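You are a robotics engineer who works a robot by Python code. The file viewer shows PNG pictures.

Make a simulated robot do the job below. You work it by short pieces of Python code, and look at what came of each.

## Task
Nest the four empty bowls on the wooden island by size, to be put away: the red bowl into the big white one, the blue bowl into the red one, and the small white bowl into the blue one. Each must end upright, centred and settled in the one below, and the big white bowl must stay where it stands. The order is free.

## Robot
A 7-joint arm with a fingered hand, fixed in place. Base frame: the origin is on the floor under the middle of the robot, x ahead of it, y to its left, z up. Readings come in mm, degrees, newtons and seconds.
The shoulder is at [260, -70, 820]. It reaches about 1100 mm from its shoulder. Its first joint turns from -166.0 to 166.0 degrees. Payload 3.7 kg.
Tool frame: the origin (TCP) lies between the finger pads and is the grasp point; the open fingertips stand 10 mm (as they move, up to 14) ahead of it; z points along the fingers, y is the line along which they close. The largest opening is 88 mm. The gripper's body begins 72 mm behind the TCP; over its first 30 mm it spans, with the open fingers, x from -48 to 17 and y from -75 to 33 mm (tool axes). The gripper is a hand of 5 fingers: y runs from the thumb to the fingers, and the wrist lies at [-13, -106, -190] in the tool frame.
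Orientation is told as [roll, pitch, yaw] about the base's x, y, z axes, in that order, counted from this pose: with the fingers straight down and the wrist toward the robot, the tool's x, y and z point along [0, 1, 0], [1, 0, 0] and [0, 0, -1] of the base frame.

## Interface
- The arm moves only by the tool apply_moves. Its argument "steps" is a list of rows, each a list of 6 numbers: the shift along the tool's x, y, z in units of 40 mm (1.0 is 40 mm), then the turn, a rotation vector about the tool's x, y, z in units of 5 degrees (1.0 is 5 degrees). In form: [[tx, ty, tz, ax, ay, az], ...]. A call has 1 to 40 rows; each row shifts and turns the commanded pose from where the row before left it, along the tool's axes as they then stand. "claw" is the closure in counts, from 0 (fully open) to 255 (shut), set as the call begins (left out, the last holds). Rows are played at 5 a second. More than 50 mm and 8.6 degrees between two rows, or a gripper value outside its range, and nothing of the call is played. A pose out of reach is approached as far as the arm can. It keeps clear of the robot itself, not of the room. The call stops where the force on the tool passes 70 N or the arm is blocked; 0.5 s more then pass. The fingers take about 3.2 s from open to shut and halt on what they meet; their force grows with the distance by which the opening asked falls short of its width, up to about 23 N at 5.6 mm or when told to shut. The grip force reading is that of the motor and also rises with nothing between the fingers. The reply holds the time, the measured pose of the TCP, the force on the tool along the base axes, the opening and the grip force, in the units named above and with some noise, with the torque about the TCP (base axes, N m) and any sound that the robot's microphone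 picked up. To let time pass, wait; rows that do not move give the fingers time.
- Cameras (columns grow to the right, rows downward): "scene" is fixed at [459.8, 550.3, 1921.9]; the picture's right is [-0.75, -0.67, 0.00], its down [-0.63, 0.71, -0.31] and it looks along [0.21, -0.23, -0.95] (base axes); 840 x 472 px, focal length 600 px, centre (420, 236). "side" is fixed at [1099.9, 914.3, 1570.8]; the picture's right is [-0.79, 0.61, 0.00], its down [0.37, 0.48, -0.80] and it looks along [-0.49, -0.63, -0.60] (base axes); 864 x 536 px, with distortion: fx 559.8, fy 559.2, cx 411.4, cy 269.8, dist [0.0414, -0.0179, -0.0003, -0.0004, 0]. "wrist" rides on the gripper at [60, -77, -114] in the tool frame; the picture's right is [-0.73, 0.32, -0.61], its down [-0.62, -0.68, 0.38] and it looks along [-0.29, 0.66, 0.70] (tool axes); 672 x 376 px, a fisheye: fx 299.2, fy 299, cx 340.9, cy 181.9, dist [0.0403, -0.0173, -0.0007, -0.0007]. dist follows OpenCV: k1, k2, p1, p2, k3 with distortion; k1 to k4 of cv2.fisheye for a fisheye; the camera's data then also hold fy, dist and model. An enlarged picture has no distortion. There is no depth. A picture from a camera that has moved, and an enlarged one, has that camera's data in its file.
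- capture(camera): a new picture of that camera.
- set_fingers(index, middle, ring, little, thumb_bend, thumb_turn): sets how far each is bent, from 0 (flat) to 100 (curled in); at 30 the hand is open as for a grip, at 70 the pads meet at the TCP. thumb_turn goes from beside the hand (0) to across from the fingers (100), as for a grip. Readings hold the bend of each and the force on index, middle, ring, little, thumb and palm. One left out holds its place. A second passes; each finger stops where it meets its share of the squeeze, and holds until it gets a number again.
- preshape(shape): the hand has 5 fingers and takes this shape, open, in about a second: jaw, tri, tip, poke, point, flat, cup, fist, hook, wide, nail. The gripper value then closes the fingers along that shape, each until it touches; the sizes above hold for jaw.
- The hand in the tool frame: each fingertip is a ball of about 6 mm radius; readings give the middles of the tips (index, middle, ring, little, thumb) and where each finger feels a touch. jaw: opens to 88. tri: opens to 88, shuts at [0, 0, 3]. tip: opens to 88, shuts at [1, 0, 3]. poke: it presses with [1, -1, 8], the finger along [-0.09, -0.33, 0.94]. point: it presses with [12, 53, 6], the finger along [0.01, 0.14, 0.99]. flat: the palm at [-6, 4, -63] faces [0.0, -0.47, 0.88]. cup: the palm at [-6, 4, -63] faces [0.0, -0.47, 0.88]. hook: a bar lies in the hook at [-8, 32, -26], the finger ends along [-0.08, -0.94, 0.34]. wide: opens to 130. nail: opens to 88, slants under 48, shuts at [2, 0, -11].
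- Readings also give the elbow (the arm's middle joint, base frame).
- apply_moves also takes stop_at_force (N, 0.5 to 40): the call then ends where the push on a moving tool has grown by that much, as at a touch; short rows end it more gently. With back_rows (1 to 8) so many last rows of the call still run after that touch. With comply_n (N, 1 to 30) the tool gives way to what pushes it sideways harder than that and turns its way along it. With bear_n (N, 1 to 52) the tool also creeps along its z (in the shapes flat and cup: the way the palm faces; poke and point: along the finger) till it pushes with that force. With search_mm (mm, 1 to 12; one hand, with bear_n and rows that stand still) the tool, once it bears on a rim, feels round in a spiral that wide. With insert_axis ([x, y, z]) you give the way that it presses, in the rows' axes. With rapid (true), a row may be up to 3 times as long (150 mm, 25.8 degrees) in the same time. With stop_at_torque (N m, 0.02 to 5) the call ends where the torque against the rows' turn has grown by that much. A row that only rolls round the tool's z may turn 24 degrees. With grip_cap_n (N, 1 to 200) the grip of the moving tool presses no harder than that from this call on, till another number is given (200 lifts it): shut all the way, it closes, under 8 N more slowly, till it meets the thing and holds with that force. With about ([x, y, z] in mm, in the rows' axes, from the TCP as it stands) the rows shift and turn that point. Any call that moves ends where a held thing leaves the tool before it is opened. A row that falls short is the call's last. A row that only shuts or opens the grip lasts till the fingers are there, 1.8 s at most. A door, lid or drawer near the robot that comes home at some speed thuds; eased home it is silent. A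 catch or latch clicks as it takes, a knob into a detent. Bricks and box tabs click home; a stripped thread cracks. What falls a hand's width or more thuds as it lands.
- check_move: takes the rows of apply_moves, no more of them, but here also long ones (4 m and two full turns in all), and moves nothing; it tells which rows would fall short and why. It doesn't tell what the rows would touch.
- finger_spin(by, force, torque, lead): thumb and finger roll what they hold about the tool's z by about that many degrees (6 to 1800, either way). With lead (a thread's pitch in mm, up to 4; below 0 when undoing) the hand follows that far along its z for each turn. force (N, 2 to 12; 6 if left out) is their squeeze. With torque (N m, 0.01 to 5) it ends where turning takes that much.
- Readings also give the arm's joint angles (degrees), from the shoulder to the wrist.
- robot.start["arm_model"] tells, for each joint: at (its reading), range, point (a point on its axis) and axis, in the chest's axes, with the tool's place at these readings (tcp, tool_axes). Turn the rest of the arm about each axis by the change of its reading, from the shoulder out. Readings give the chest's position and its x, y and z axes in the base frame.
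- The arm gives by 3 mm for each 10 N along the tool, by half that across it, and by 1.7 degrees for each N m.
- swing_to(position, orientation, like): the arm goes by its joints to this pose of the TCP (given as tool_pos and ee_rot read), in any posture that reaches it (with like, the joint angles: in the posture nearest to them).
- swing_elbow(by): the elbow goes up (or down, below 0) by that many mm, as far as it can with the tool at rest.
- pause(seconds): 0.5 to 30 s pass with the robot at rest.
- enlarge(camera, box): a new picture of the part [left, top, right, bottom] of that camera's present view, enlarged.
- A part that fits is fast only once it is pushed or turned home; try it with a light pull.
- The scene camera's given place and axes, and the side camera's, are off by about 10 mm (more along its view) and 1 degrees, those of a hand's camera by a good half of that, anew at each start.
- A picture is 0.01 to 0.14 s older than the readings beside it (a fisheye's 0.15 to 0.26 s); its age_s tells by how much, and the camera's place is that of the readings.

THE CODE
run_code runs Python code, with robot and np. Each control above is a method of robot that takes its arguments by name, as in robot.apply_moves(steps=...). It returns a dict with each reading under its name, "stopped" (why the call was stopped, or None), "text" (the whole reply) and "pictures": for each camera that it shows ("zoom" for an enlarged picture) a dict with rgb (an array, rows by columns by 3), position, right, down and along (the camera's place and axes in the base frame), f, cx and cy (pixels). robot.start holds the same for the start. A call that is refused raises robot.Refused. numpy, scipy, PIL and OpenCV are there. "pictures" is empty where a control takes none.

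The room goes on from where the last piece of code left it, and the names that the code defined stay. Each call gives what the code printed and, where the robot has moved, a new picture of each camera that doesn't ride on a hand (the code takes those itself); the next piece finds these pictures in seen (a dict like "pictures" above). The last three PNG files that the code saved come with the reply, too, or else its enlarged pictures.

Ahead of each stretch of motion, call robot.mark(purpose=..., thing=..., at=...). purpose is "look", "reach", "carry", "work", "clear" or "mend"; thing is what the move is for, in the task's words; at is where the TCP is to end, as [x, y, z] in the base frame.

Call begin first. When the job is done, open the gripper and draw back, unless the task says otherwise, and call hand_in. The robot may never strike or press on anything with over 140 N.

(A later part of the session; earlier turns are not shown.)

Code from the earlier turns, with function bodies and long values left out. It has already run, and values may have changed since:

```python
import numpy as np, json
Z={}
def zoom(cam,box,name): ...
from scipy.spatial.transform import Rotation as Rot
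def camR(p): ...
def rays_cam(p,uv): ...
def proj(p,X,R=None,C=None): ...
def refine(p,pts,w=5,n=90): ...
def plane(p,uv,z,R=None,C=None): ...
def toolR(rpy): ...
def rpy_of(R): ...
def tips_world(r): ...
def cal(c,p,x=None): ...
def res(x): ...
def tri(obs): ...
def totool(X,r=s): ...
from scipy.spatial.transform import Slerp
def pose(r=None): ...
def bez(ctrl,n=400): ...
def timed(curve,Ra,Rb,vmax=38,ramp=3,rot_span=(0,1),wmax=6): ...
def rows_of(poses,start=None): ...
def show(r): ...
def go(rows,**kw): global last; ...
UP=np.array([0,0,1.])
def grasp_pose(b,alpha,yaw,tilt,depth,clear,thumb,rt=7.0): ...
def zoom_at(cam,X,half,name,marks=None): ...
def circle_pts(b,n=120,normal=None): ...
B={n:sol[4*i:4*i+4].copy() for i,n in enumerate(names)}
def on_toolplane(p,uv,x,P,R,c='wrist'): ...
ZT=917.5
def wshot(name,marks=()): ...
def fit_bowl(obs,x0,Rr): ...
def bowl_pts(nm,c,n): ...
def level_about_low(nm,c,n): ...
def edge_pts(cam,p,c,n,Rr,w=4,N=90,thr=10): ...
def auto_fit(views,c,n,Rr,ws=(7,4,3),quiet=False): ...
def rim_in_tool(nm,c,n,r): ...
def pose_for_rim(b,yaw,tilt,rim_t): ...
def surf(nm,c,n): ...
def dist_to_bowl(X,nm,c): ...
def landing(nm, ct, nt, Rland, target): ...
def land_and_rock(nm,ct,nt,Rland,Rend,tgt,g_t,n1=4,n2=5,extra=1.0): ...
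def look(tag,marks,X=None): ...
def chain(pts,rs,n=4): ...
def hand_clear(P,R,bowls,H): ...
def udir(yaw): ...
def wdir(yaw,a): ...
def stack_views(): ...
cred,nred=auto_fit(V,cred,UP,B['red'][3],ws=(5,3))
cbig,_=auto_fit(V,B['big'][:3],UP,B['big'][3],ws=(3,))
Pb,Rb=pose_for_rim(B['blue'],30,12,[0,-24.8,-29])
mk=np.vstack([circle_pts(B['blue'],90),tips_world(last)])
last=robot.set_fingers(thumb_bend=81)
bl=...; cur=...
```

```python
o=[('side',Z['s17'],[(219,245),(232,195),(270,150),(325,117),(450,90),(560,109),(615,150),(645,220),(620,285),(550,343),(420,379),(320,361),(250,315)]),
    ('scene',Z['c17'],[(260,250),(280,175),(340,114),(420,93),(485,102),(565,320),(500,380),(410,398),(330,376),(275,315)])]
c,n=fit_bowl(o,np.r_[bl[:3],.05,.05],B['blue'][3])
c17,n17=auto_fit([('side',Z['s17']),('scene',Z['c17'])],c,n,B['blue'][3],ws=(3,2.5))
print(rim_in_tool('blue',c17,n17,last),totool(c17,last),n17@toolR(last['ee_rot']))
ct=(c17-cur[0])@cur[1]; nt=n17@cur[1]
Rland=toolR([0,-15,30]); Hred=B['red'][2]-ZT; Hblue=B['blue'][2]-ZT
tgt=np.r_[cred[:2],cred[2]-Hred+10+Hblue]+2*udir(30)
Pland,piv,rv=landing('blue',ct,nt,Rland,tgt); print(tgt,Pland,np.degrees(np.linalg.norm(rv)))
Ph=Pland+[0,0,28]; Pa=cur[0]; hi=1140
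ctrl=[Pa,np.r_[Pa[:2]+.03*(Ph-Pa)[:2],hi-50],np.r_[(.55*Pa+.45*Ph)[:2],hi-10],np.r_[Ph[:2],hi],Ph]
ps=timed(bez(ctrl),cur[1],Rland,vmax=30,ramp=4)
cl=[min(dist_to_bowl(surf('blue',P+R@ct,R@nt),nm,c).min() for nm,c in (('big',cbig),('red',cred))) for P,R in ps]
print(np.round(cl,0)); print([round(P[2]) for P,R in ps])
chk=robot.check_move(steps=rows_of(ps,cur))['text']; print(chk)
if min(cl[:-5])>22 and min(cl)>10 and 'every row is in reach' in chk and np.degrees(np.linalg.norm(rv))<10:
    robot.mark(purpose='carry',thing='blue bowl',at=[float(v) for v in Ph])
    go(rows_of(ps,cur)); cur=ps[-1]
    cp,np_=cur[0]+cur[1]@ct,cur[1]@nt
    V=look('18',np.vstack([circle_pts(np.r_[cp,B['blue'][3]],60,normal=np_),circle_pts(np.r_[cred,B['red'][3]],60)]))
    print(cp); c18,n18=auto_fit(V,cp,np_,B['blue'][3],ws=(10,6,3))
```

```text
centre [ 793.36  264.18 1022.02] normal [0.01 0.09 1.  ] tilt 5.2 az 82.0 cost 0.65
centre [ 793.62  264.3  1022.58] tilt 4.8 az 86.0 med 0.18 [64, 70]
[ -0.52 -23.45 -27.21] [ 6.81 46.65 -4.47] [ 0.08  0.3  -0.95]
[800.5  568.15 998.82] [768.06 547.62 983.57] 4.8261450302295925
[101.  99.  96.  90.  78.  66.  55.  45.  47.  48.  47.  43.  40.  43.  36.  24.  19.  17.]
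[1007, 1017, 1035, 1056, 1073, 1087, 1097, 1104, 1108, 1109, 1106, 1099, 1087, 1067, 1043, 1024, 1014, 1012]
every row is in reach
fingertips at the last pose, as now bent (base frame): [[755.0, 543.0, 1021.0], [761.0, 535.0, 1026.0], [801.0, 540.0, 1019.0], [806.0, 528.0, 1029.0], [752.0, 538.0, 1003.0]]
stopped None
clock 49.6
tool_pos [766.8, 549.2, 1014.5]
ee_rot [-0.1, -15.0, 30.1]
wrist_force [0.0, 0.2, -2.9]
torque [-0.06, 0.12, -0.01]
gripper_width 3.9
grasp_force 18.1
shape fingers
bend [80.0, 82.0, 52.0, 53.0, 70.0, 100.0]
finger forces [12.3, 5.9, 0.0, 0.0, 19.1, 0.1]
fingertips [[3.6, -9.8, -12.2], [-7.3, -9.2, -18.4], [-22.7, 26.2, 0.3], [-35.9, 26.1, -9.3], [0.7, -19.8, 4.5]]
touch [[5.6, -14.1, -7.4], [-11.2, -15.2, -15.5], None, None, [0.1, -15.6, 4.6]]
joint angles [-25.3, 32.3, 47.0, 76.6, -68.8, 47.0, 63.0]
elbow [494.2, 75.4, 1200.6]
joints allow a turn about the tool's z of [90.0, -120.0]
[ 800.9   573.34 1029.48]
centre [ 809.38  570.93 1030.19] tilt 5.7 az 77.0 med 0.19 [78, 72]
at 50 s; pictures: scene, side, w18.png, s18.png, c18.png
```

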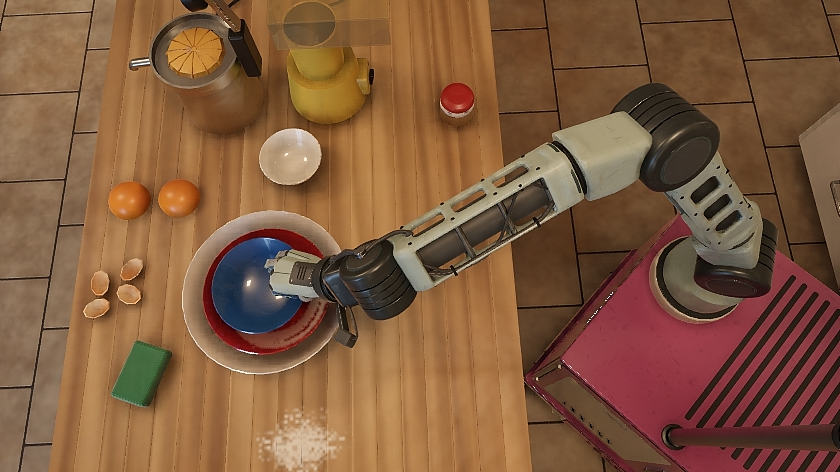

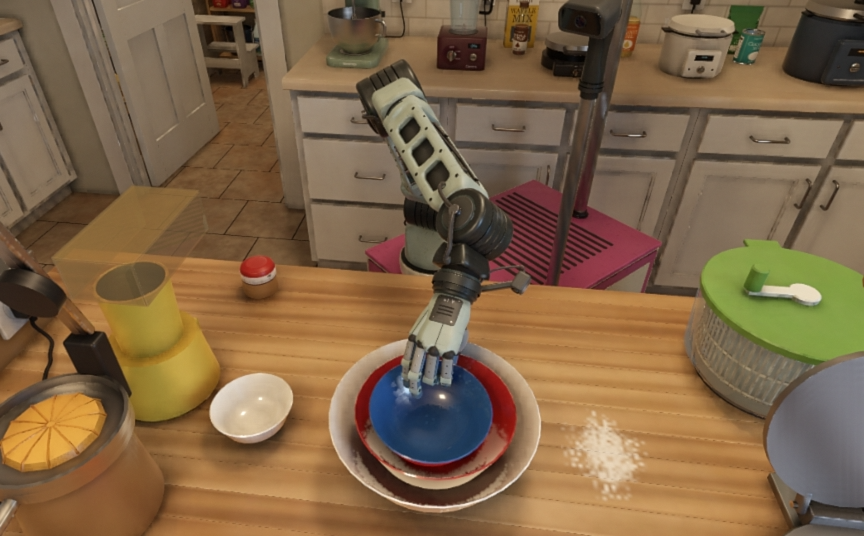

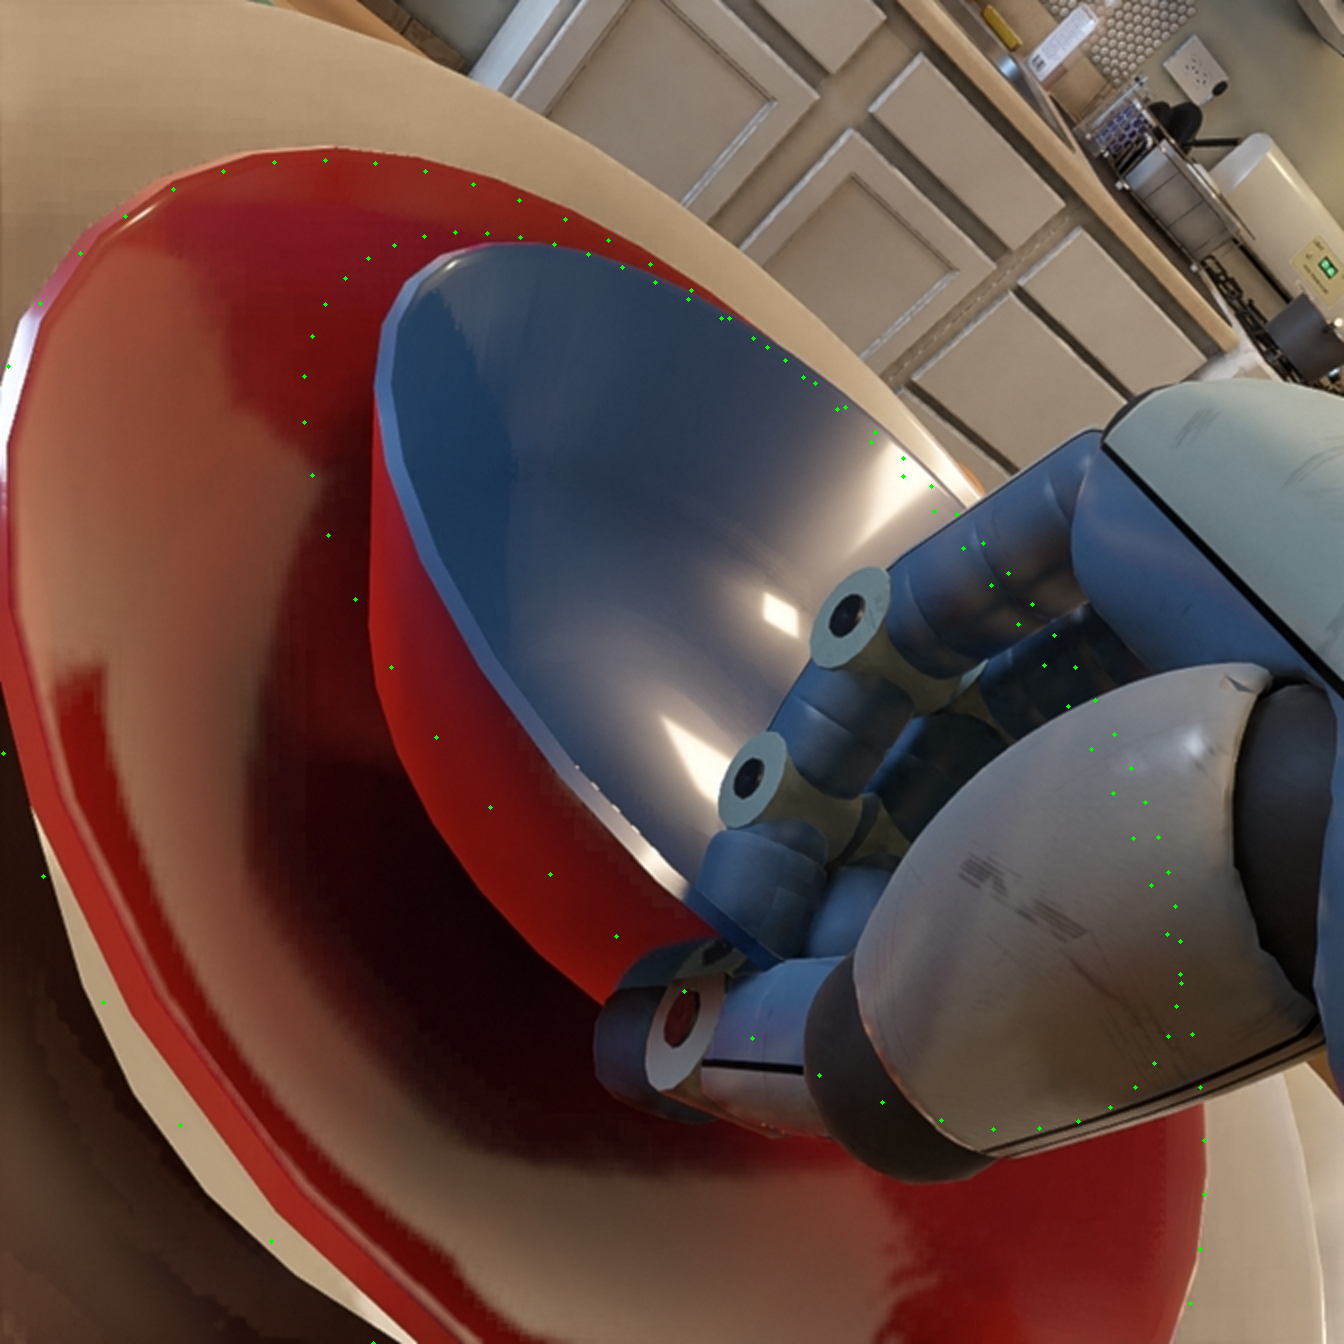

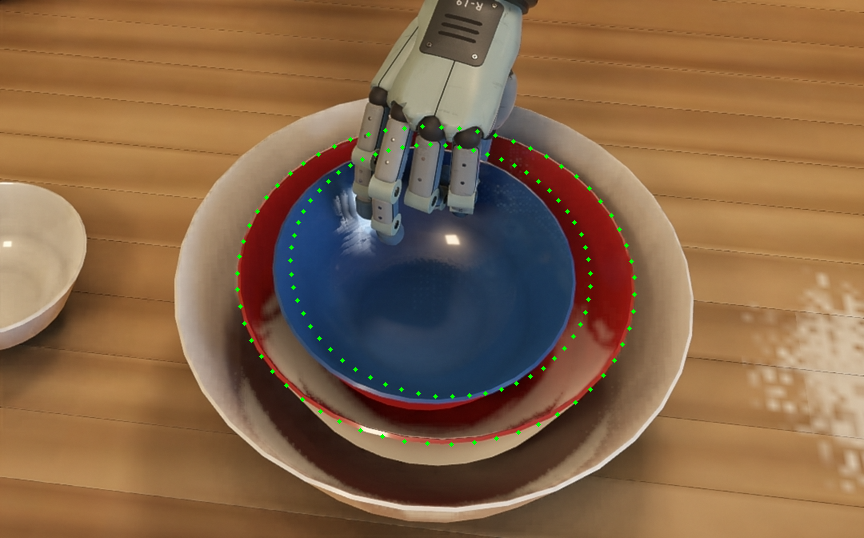

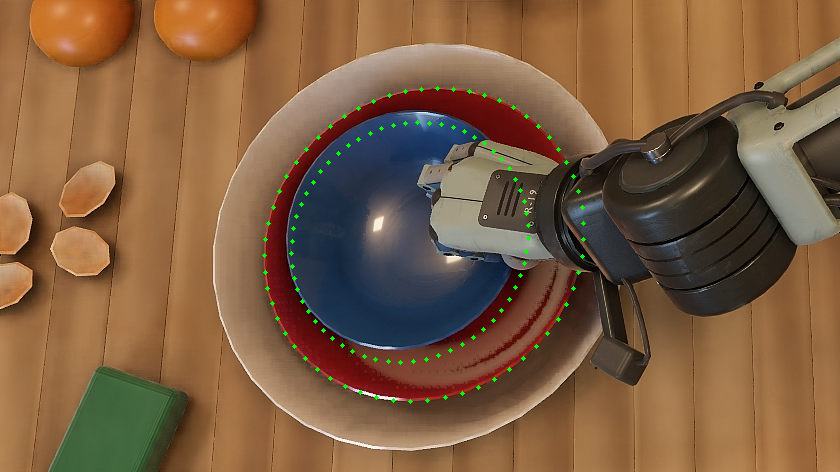

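```python
print(rim_in_tool('blue',c18,n18,last),totool(c18,last),n18@toolR(last['ee_rot']))
ct=(c18-cur[0])@cur[1]; nt=n18@cur[1]
def unroll(n,yaw):
    u=udir(yaw); v=np.cross(UP,u); return Rot.from_rotvec(u*np.arctan2(n@v,n[2])).as_matrix()
Q=unroll(n18,30)
Rland=Q@toolR([0,-13,30]); Rend=Q@toolR([0,-8,30]); print(Rland@nt)
ps=land_and_rock('blue',ct,nt,Rland,Rend,tgt,[0,-17,-6],n1=5,n2=3,extra=1.0)
for P,R in ps:
    X=surf('blue',P+R@ct,R@nt); print(P,rpy_of(R),dist_to_bowl(X[X[:,2]>X[:,2].min()+18],'red',cred).min().round(1))
robot.mark(purpose='carry',thing='blue bowl',at=[float(v) for v in ps[-1][0]])
go(rows_of(ps,cur),stop_at_force=7); cur=ps[-1]
V=look('19',np.vstack([circle_pts(np.r_[tgt,B['blue'][3]],60),circle_pts(np.r_[cred,B['red'][3]],60)]))
c19,n19=auto_fit(V,tgt,UP,B['blue'][3],ws=(8,5,3)); auto_fit(V,cred,UP,B['red'][3],ws=(3,)); auto_fit(V,cbig,UP,B['big'][3],ws=(3,));
```

```text
[  0.21 -19.91 -26.57] [-2.56 50.17 -2.79] [ 0.07  0.32 -0.94]
[0.09 0.05 0.99]
[ 766.7   547.97 1006.28] [  1.29 -14.4   29.7 ] 11.9
[ 765.53  548.27 1000.99] [  2.39 -13.87  29.44] 10.2
[764.58 548.51 995.71] [  3.29 -13.44  29.25] 8.3
[763.88 548.69 990.42] [  3.94 -13.12  29.11] 6.4
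[763.53 548.78 985.13] [  4.26 -12.97  29.04] 4.4
[761.76 547.8  980.22] [  4.24 -11.3   29.17] 0.5
[760.33 547.01 975.88] [ 4.21 -9.64 29.29] 0.0
[759.38 546.5  972.72] [ 4.19 -7.98 29.42] 0.0
stopped stopped in row 8: the force on the tool changed by as much as was asked; the commanded pose now lies on the row's line, as far along as the tool got
clock 52.0
tool_pos [759.1, 546.4, 979.7]
ee_rot [4.3, -9.9, 29.2]
wrist_force [1.3, -0.1, 1.5]
torque [0.06, -0.09, -0.05]
gripper_width 3.3
grasp_force 21.8
shape fingers
bend [80.0, 81.0, 52.0, 53.0, 67.0, 100.0]
finger forces [17.6, 4.2, 0.0, 0.0, 22.0, 0.1]
fingertips [[3.9, -9.1, -12.8], [-9.0, -9.0, -15.1], [-22.7, 26.2, 0.3], [-35.9, 26.1, -9.3], [0.6, -18.0, 3.8]]
touch [[6.2, -13.0, -7.3], [-7.3, -14.0, -12.0], None, None, [0.8, -19.6, -22.1]]
joint angles [-23.4, 33.5, 48.2, 78.9, -64.0, 45.4, 63.3]
elbow [506.0, 70.0, 1194.9]
joints allow a turn about the tool's z of [100.0, -130.0]
stopped in row 8 the force on the tool changed by as much as was asked; the commanded pose now lies on the row's line, as far along as the tool got
centre [800.86 568.53 999.53] tilt 1.6 az 67.0 med 0.31 [76, 80]
centre [ 798.6   567.17 1016.56] tilt 0.3 az -89.0 med 0.29 [79, 82]
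centre [ 801.26  568.07 1016.68] tilt 0.1 az 176.0 med 0.17 [82, 81]
at 52 s; pictures: scene, side, w19.png, s19.png, c19.png
```

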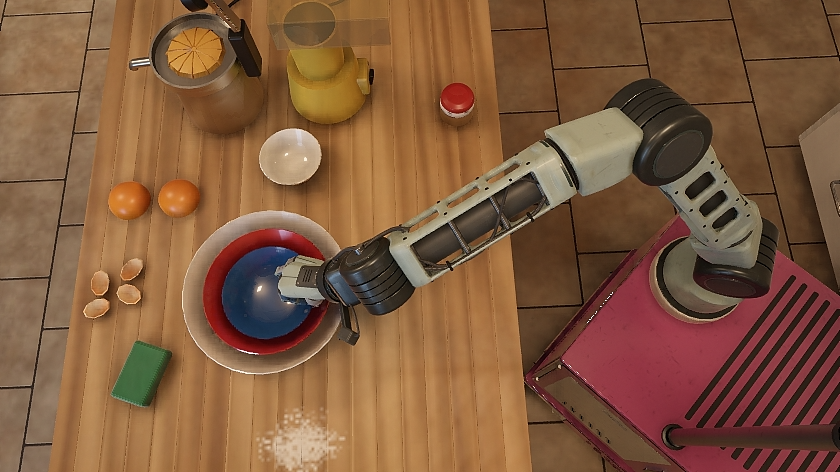

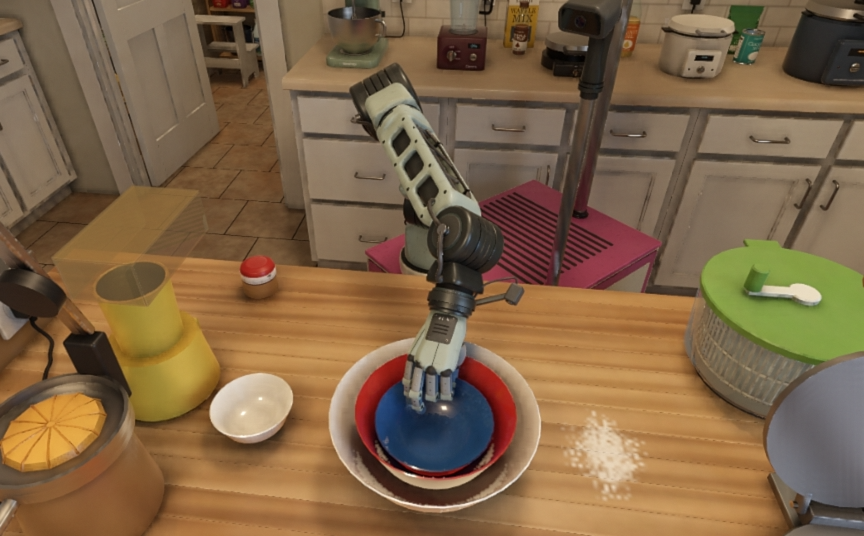

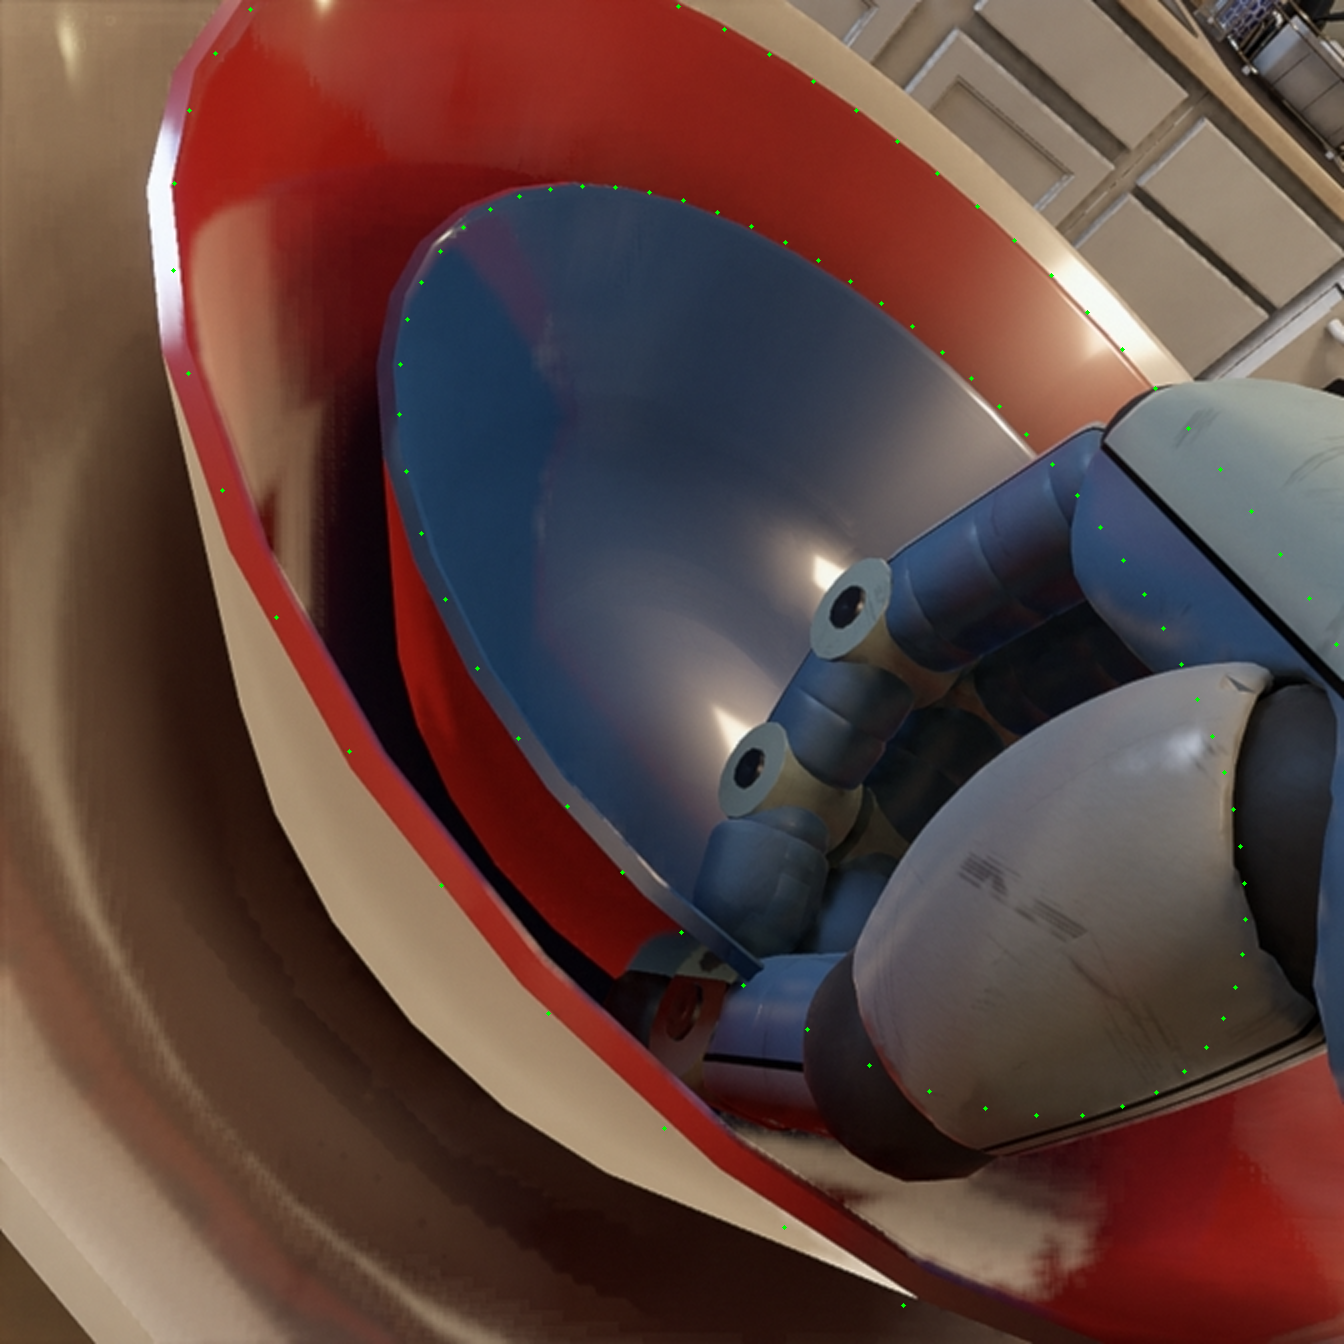

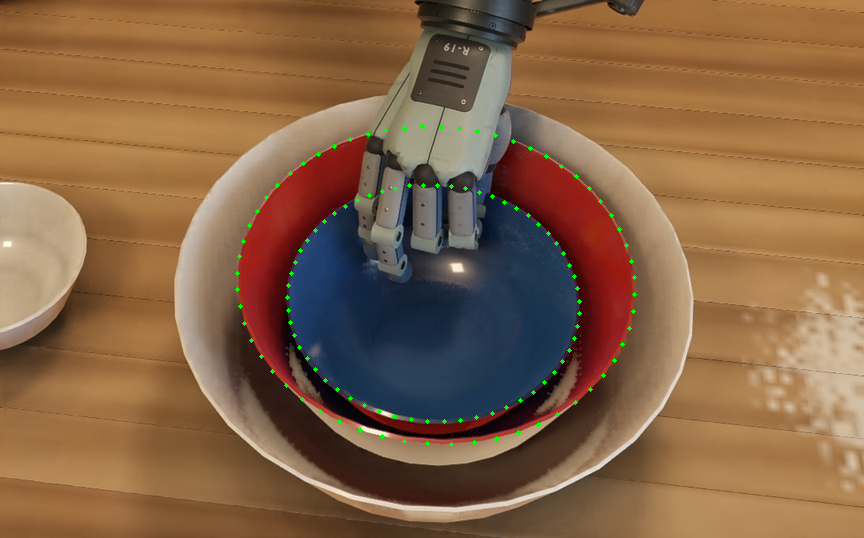

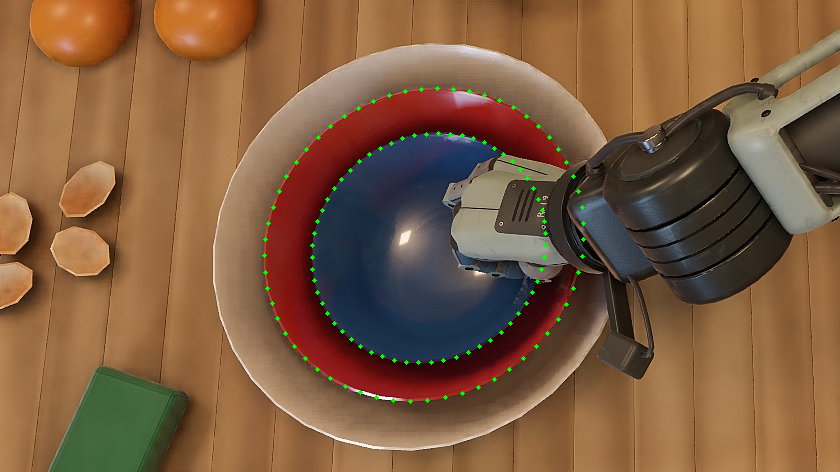

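```python
robot.mark(purpose='clear',thing='blue bowl',at=last['tool_pos'])
last=robot.set_fingers(index=62,middle=62,thumb_bend=62); show(last)
V=look('20',np.vstack([circle_pts(np.r_[tgt,B['blue'][3]],60),circle_pts(np.r_[cred,B['red'][3]],60)]))
cblue,nblue=auto_fit(V,tgt,UP,B['blue'][3],ws=(8,5,3)); cred,_=auto_fit(V,cred,UP,B['red'][3],ws=(6,3)); auto_fit(V,cbig,UP,B['big'][3],ws=(3,));
```

```text
stopped None
clock 53.0
tool_pos [759.4, 547.1, 977.5]
ee_rot [4.1, -9.5, 29.3]
wrist_force [2.1, 2.1, 2.2]
mean force [1.54, 0.62, 0.75]
torque [-0.06, 0.08, 0.0]
gripper_width 30.9
grasp_force 1.6
shape fingers
bend [65.0, 65.0, 52.0, 53.0, 52.0, 100.0]
finger forces [0.0, 0.1, 0.1, 0.0, 3.7, 0.0]
fingertips [[8.3, 12.3, 1.7], [-7.1, 13.4, 2.3], [-22.7, 26.2, 0.3], [-35.9, 26.1, -9.3], [-1.4, -32.0, 2.0]]
touch [None, None, None, None, [0.2, -42.9, -14.6]]
joint angles [-23.4, 33.7, 48.3, 78.7, -63.8, 45.6, 62.9]
elbow [507.8, 68.4, 1190.7]
centre [ 797.    566.14 1003.01] tilt 7.6 az 14.0 med 0.49 [54, 57]
centre [ 794.12  564.06 1016.31] tilt 6.4 az 20.0 med 0.63 [49, 62]
centre [ 801.23  568.05 1016.67] tilt 0.1 az 176.0 med 0.17 [82, 77]
at 53 s; pictures: scene, side, w20.png, s20.png, c20.png
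```

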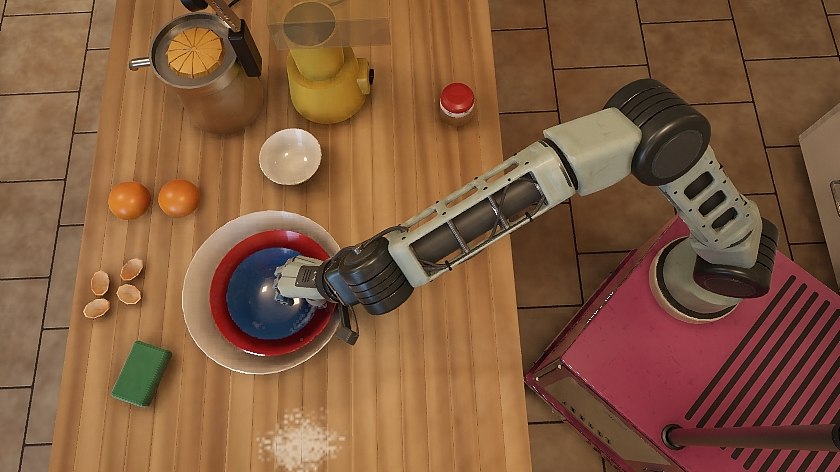

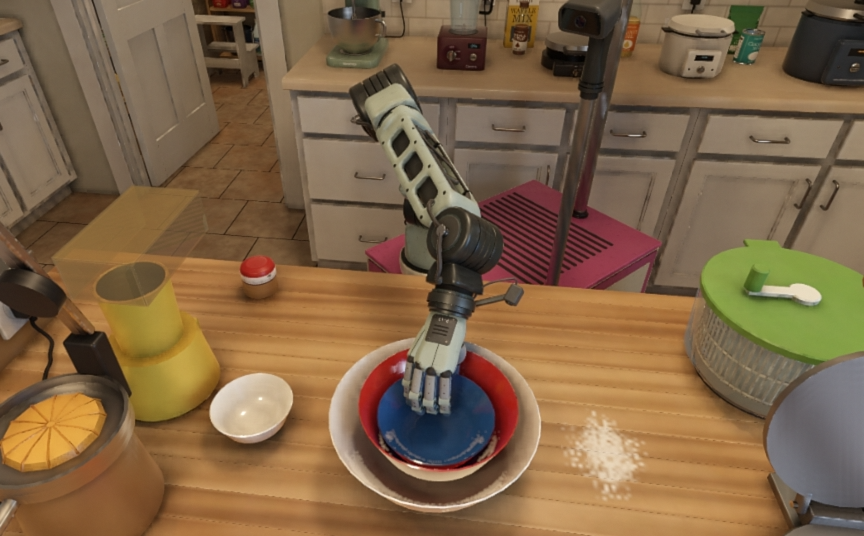

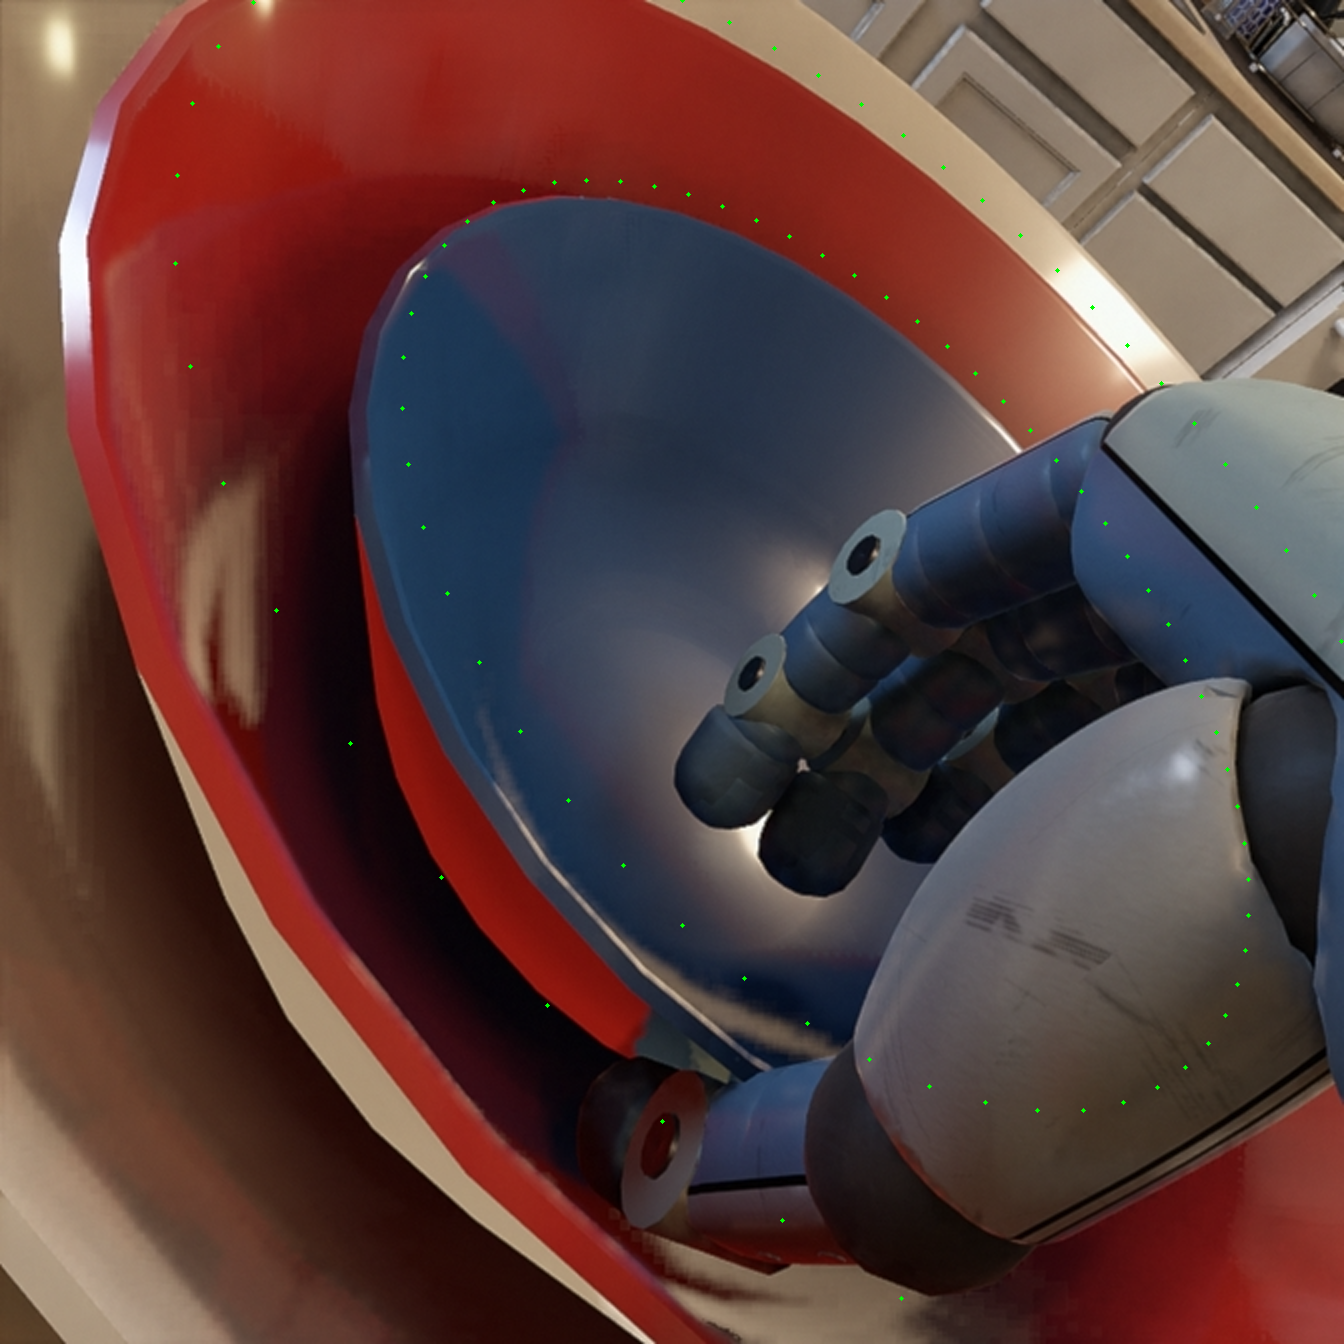

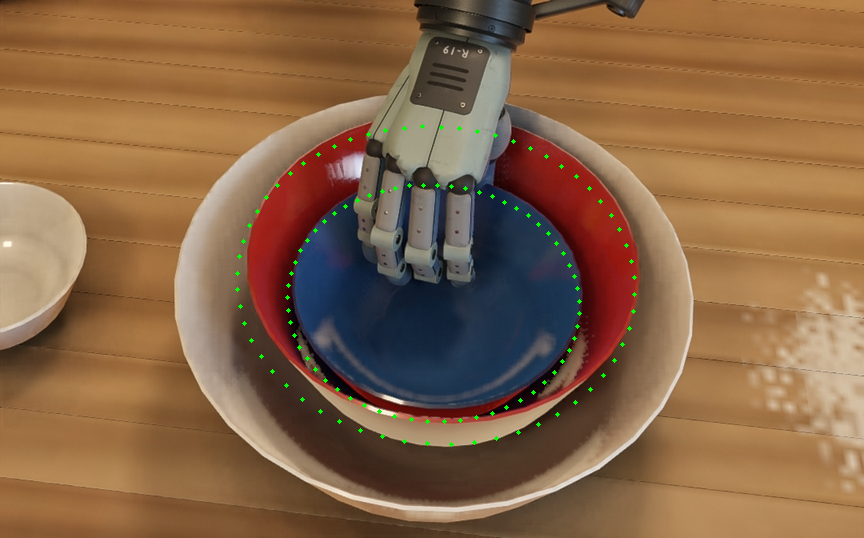

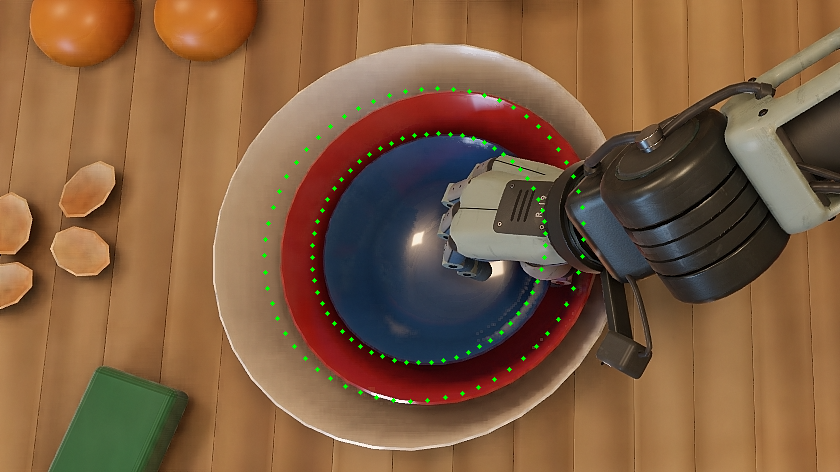

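```python
o=[('side',Z['s20'],[(248,260),(265,205),(305,155),(360,127),(520,127),(585,167),(625,220),(638,275),(615,345),(550,402),(450,423),(350,404),(275,340)]),
    ('scene',Z['c20'],[(282,255),(300,180),(360,115),(450,91),(520,110),(565,152),(585,305),(520,378),(430,404),(345,380),(297,322)])]
c,n=fit_bowl(o,np.r_[790,562,1017,0,0],B['red'][3])
o=[('side',Z['s20'],[(294,290),(310,235),(350,197),(500,187),(555,225),(581,295),(560,355),(510,392),(440,406),(360,388),(310,345)]),
    ('scene',Z['c20'],[(324,255),(338,200),(380,152),(445,134),(495,147),(535,305),(495,347),(430,365),(370,348),(335,305)])]
c2,n2=fit_bowl(o,np.r_[795,565,999,0,0],B['blue'][3])
last=robot.pause(seconds=0.5); show(last)
V=look('21',np.vstack([circle_pts(np.r_[c2,B['blue'][3]],60,normal=n2),circle_pts(np.r_[c,B['red'][3]],60,normal=n)]))
cblue,nblue=auto_fit(V,c2,n2,B['blue'][3],ws=(4,3)); cred,nred=auto_fit(V,c,n,B['red'][3],ws=(4,3))
```

```text
centre [ 789.57  562.34 1017.16] normal [-0.01 -0.    1.  ] tilt 0.3 az -168.0 cost 2.12
centre [794.36 564.25 999.62] normal [ 0.   -0.01  1.  ] tilt 0.5 az -66.0 cost 0.75
stopped None
clock 53.5
tool_pos [759.4, 547.1, 977.5]
ee_rot [4.1, -9.5, 29.3]
wrist_force [2.3, 1.3, 1.8]
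mean force [2.32, 1.51, 1.15]
torque [-0.09, 0.05, 0.05]
gripper_width 31.4
grasp_force 2.1
shape fingers
bend [64.0, 65.0, 52.0, 53.0, 51.0, 100.0]
finger forces [0.0, 0.0, 0.0, 0.0, 3.9, 0.0]
fingertips [[7.6, 14.3, 1.8], [-7.1, 13.4, 2.3], [-22.7, 26.2, 0.3], [-35.9, 26.1, -9.3], [-1.4, -32.0, 2.0]]
touch [None, None, None, None, [-0.8, -42.6, -15.0]]
joint angles [-23.4, 33.7, 48.3, 78.6, -63.8, 45.6, 62.9]
elbow [507.8, 68.4, 1190.7]
centre [794.12 564.2  999.08] tilt 0.7 az 96.0 med 0.27 [77, 78]
centre [ 789.28  561.4  1016.56] tilt 0.3 az -89.0 med 0.25 [77, 83]
at 54 s; pictures: scene, side, w21.png, s21.png, c21.png
```

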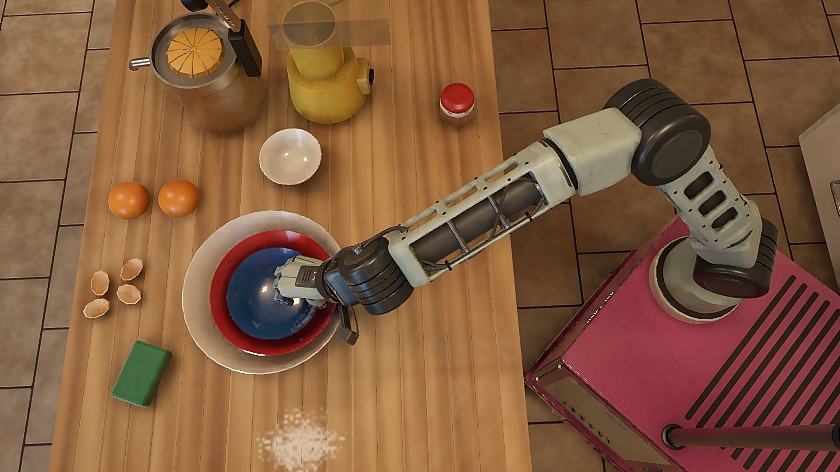

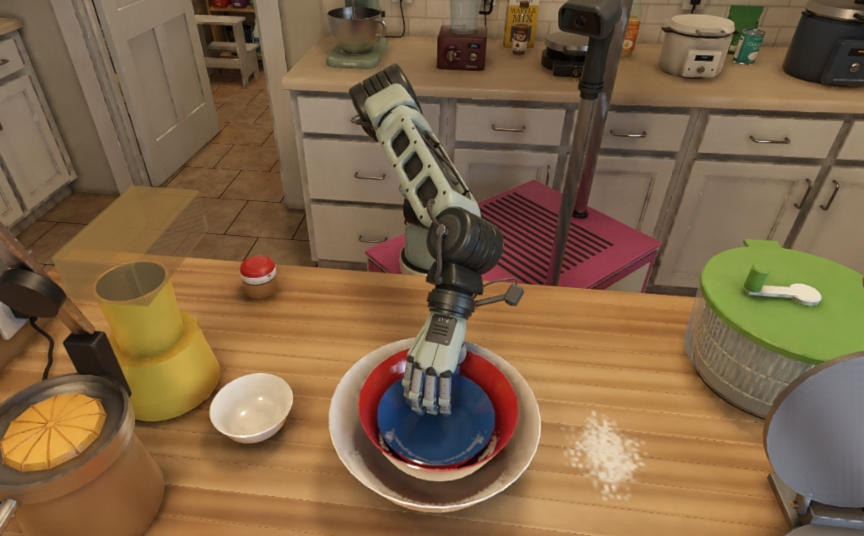

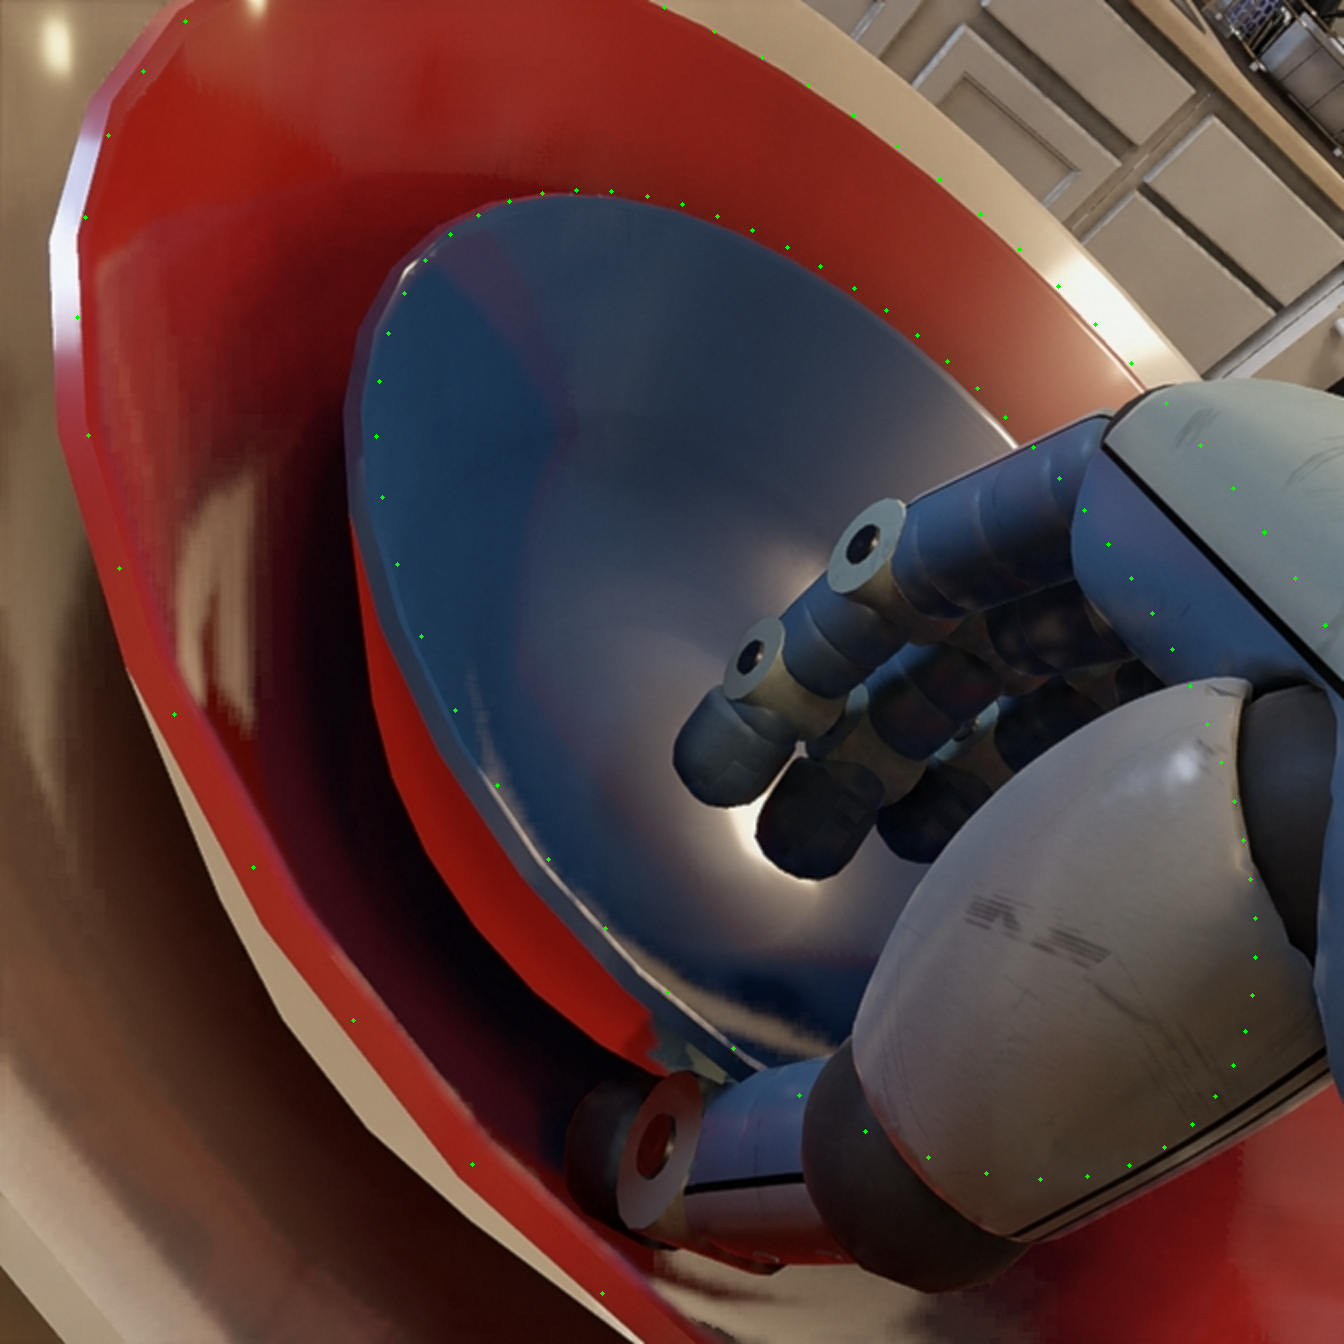

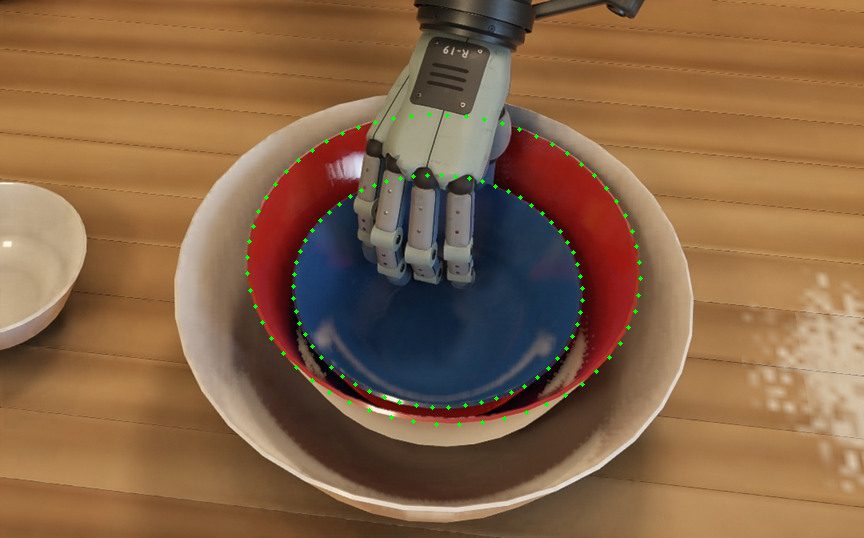

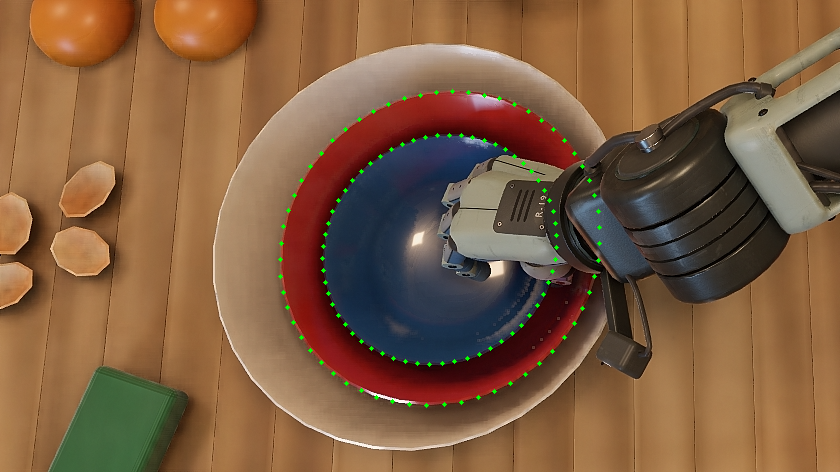

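```python
cbig=np.array([801.25,568.05,1016.65])
az=np.degrees(np.arctan2(*(cbig-cred)[[1,0]])); u=udir(az); v=np.cross(UP,u); print('az',az,np.linalg.norm((cbig-cred)[:2]))
Pm,Rm=pose()
X=Pm+Rm@np.array([-0.3,-42.75,-14.8]); r_in=B['red'][3]-3.2-(cred[2]-X[2])*np.tan(np.radians(22))
print('delta red inner',r_in-np.linalg.norm((X-cred)[:2]))
X=np.array([759.1,546.4,979.7])+toolR([4.3,-9.9,29.2])@np.array([6.2,-13,-7.3]); print('delta blue inner',B['blue'][3]-3.3-(c19[2]+1.5-X[2])*np.tan(np.radians(24))-np.linalg.norm((X-c19)[:2]))
tip=Pm+Rm@np.array([0,-29,2.5]); print('tip s,t,z',(tip-cbig)@u,(tip-cbig)@v,tip[2])
```

```text
az 29.056285665968577 13.692077173347059
delta red inner 5.695224091702556
delta blue inner 1.9137608706663087
tip s,t,z -74.9488670715745 2.0707638365283754 970.2542157235633
at 54 s; pictures: none, as the robot has not moved
```

```python
from scipy.interpolate import CubicSpline
def spl(W,n=400):
    W=np.array(W,float); t=np.r_[0,np.cumsum(np.linalg.norm(np.diff(W,axis=0),axis=1))]
    return CubicSpline(t,W,bc_type='natural')(np.linspace(0,t[-1],n))
def stz(s_,t_,z_): return np.r_[cbig[:2],0]+s_*u+t_*v+z_*UP
tt=np.array([0,-29,2.5]); cur=(Pm,Rm); Rp=toolR([0,-9.5,29])
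W1_=[tip,stz(-82.5,1.5,990),stz(-90,1,1010),stz(-98,0.5,1028),stz(-108,0,1033.5),stz(-116.5,0,1028),stz(-116.5,0,1018)]
W2_=[stz(-112,0,1009.5),stz(-104,0,1006),stz(-97,0,1005)]
c_=spl(W1_+W2_); sl=np.r_[0,np.cumsum(np.linalg.norm(np.diff(c_,axis=0),axis=1))]
steps=np.array([0.3,2,7,13,15,15,13,10,8,7,6,6,5,5,4,4,3.5,3,2,1]); f=np.cumsum(steps)/steps.sum(); print(sl[-1],steps.sum())
sp=Slerp([0,1],Rot.from_matrix([Rm,Rp])); ps=[]
for fi in f:
    R=sp(float(np.clip((fi-0.1)/0.55,0,1))).as_matrix(); X=np.array([np.interp(fi*sl[-1],sl,c_[:,i]) for i in range(3)])
    ps.append((X-R@tt,R))
robot.mark(purpose='mend',thing='red bowl',at=[float(x) for x in ps[-1][0]])
go(rows_of(ps,cur),claw=120,stop_at_force=9); cur=ps[-1]
cr=np.r_[cbig[:2]-u[:2],cred[2]]; cb=cblue+(cr-cred)
V=look('22',np.vstack([circle_pts(np.r_[cb,B['blue'][3]],60),circle_pts(np.r_[cr,B['red'][3]],60)]))
cblue2,_=auto_fit(V,cb,UP,B['blue'][3],ws=(6,4,3)); cred2,_=auto_fit(V,cr,UP,B['red'][3],ws=(6,4,3)); auto_fit(V,cbig,UP,B['big'][3],ws=(3,));
```

```text
120.63992822552898 129.8
stopped stopped in row 13: the force on the tool changed by as much as was asked; the commanded pose now lies on the row's line, as far along as the tool got
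clock 58.8
tool_pos [723.0, 523.5, 1031.9]
ee_rot [0.4, -9.7, 29.0]
wrist_force [-0.2, 0.2, 1.4]
torque [-0.03, 0.07, -0.04]
gripper_width 46.4
grasp_force 0.0
shape jaw
bend [49.0, 49.0, 49.0, 49.0, 49.0, 100.0]
finger forces [0.1, 0.1, 0.1, 0.0, 1.7, 0.0]
fingertips [[5.0, 29.0, 3.2], [-9.9, 29.4, 3.5], [-23.1, 30.5, -0.6], [-36.1, 31.0, -9.5], [-0.3, -29.8, 2.5]]
touch [None, None, None, None, [-3.3, -32.8, 9.1]]
joint angles [-23.6, 27.5, 48.9, 79.7, -59.7, 51.3, 59.9]
elbow [467.2, 57.0, 1219.3]
joints allow a turn about the tool's z of [90.0, -130.0]
stopped in row 13 the force on the tool changed by as much as was asked; the commanded pose now lies on the row's line, as far along as the tool got
centre [800.66 567.1  994.32] tilt 12.8 az 36.0 med 0.57 [52, 36]
centre [ 798.25  565.65 1012.57] tilt 1.5 az -46.0 med 0.47 [20, 25]
centre [ 801.19  568.2  1016.55] tilt 0.2 az -169.0 med 0.17 [84, 89]
at 59 s; pictures: scene, side, w22.png, s22.png, c22.png
```

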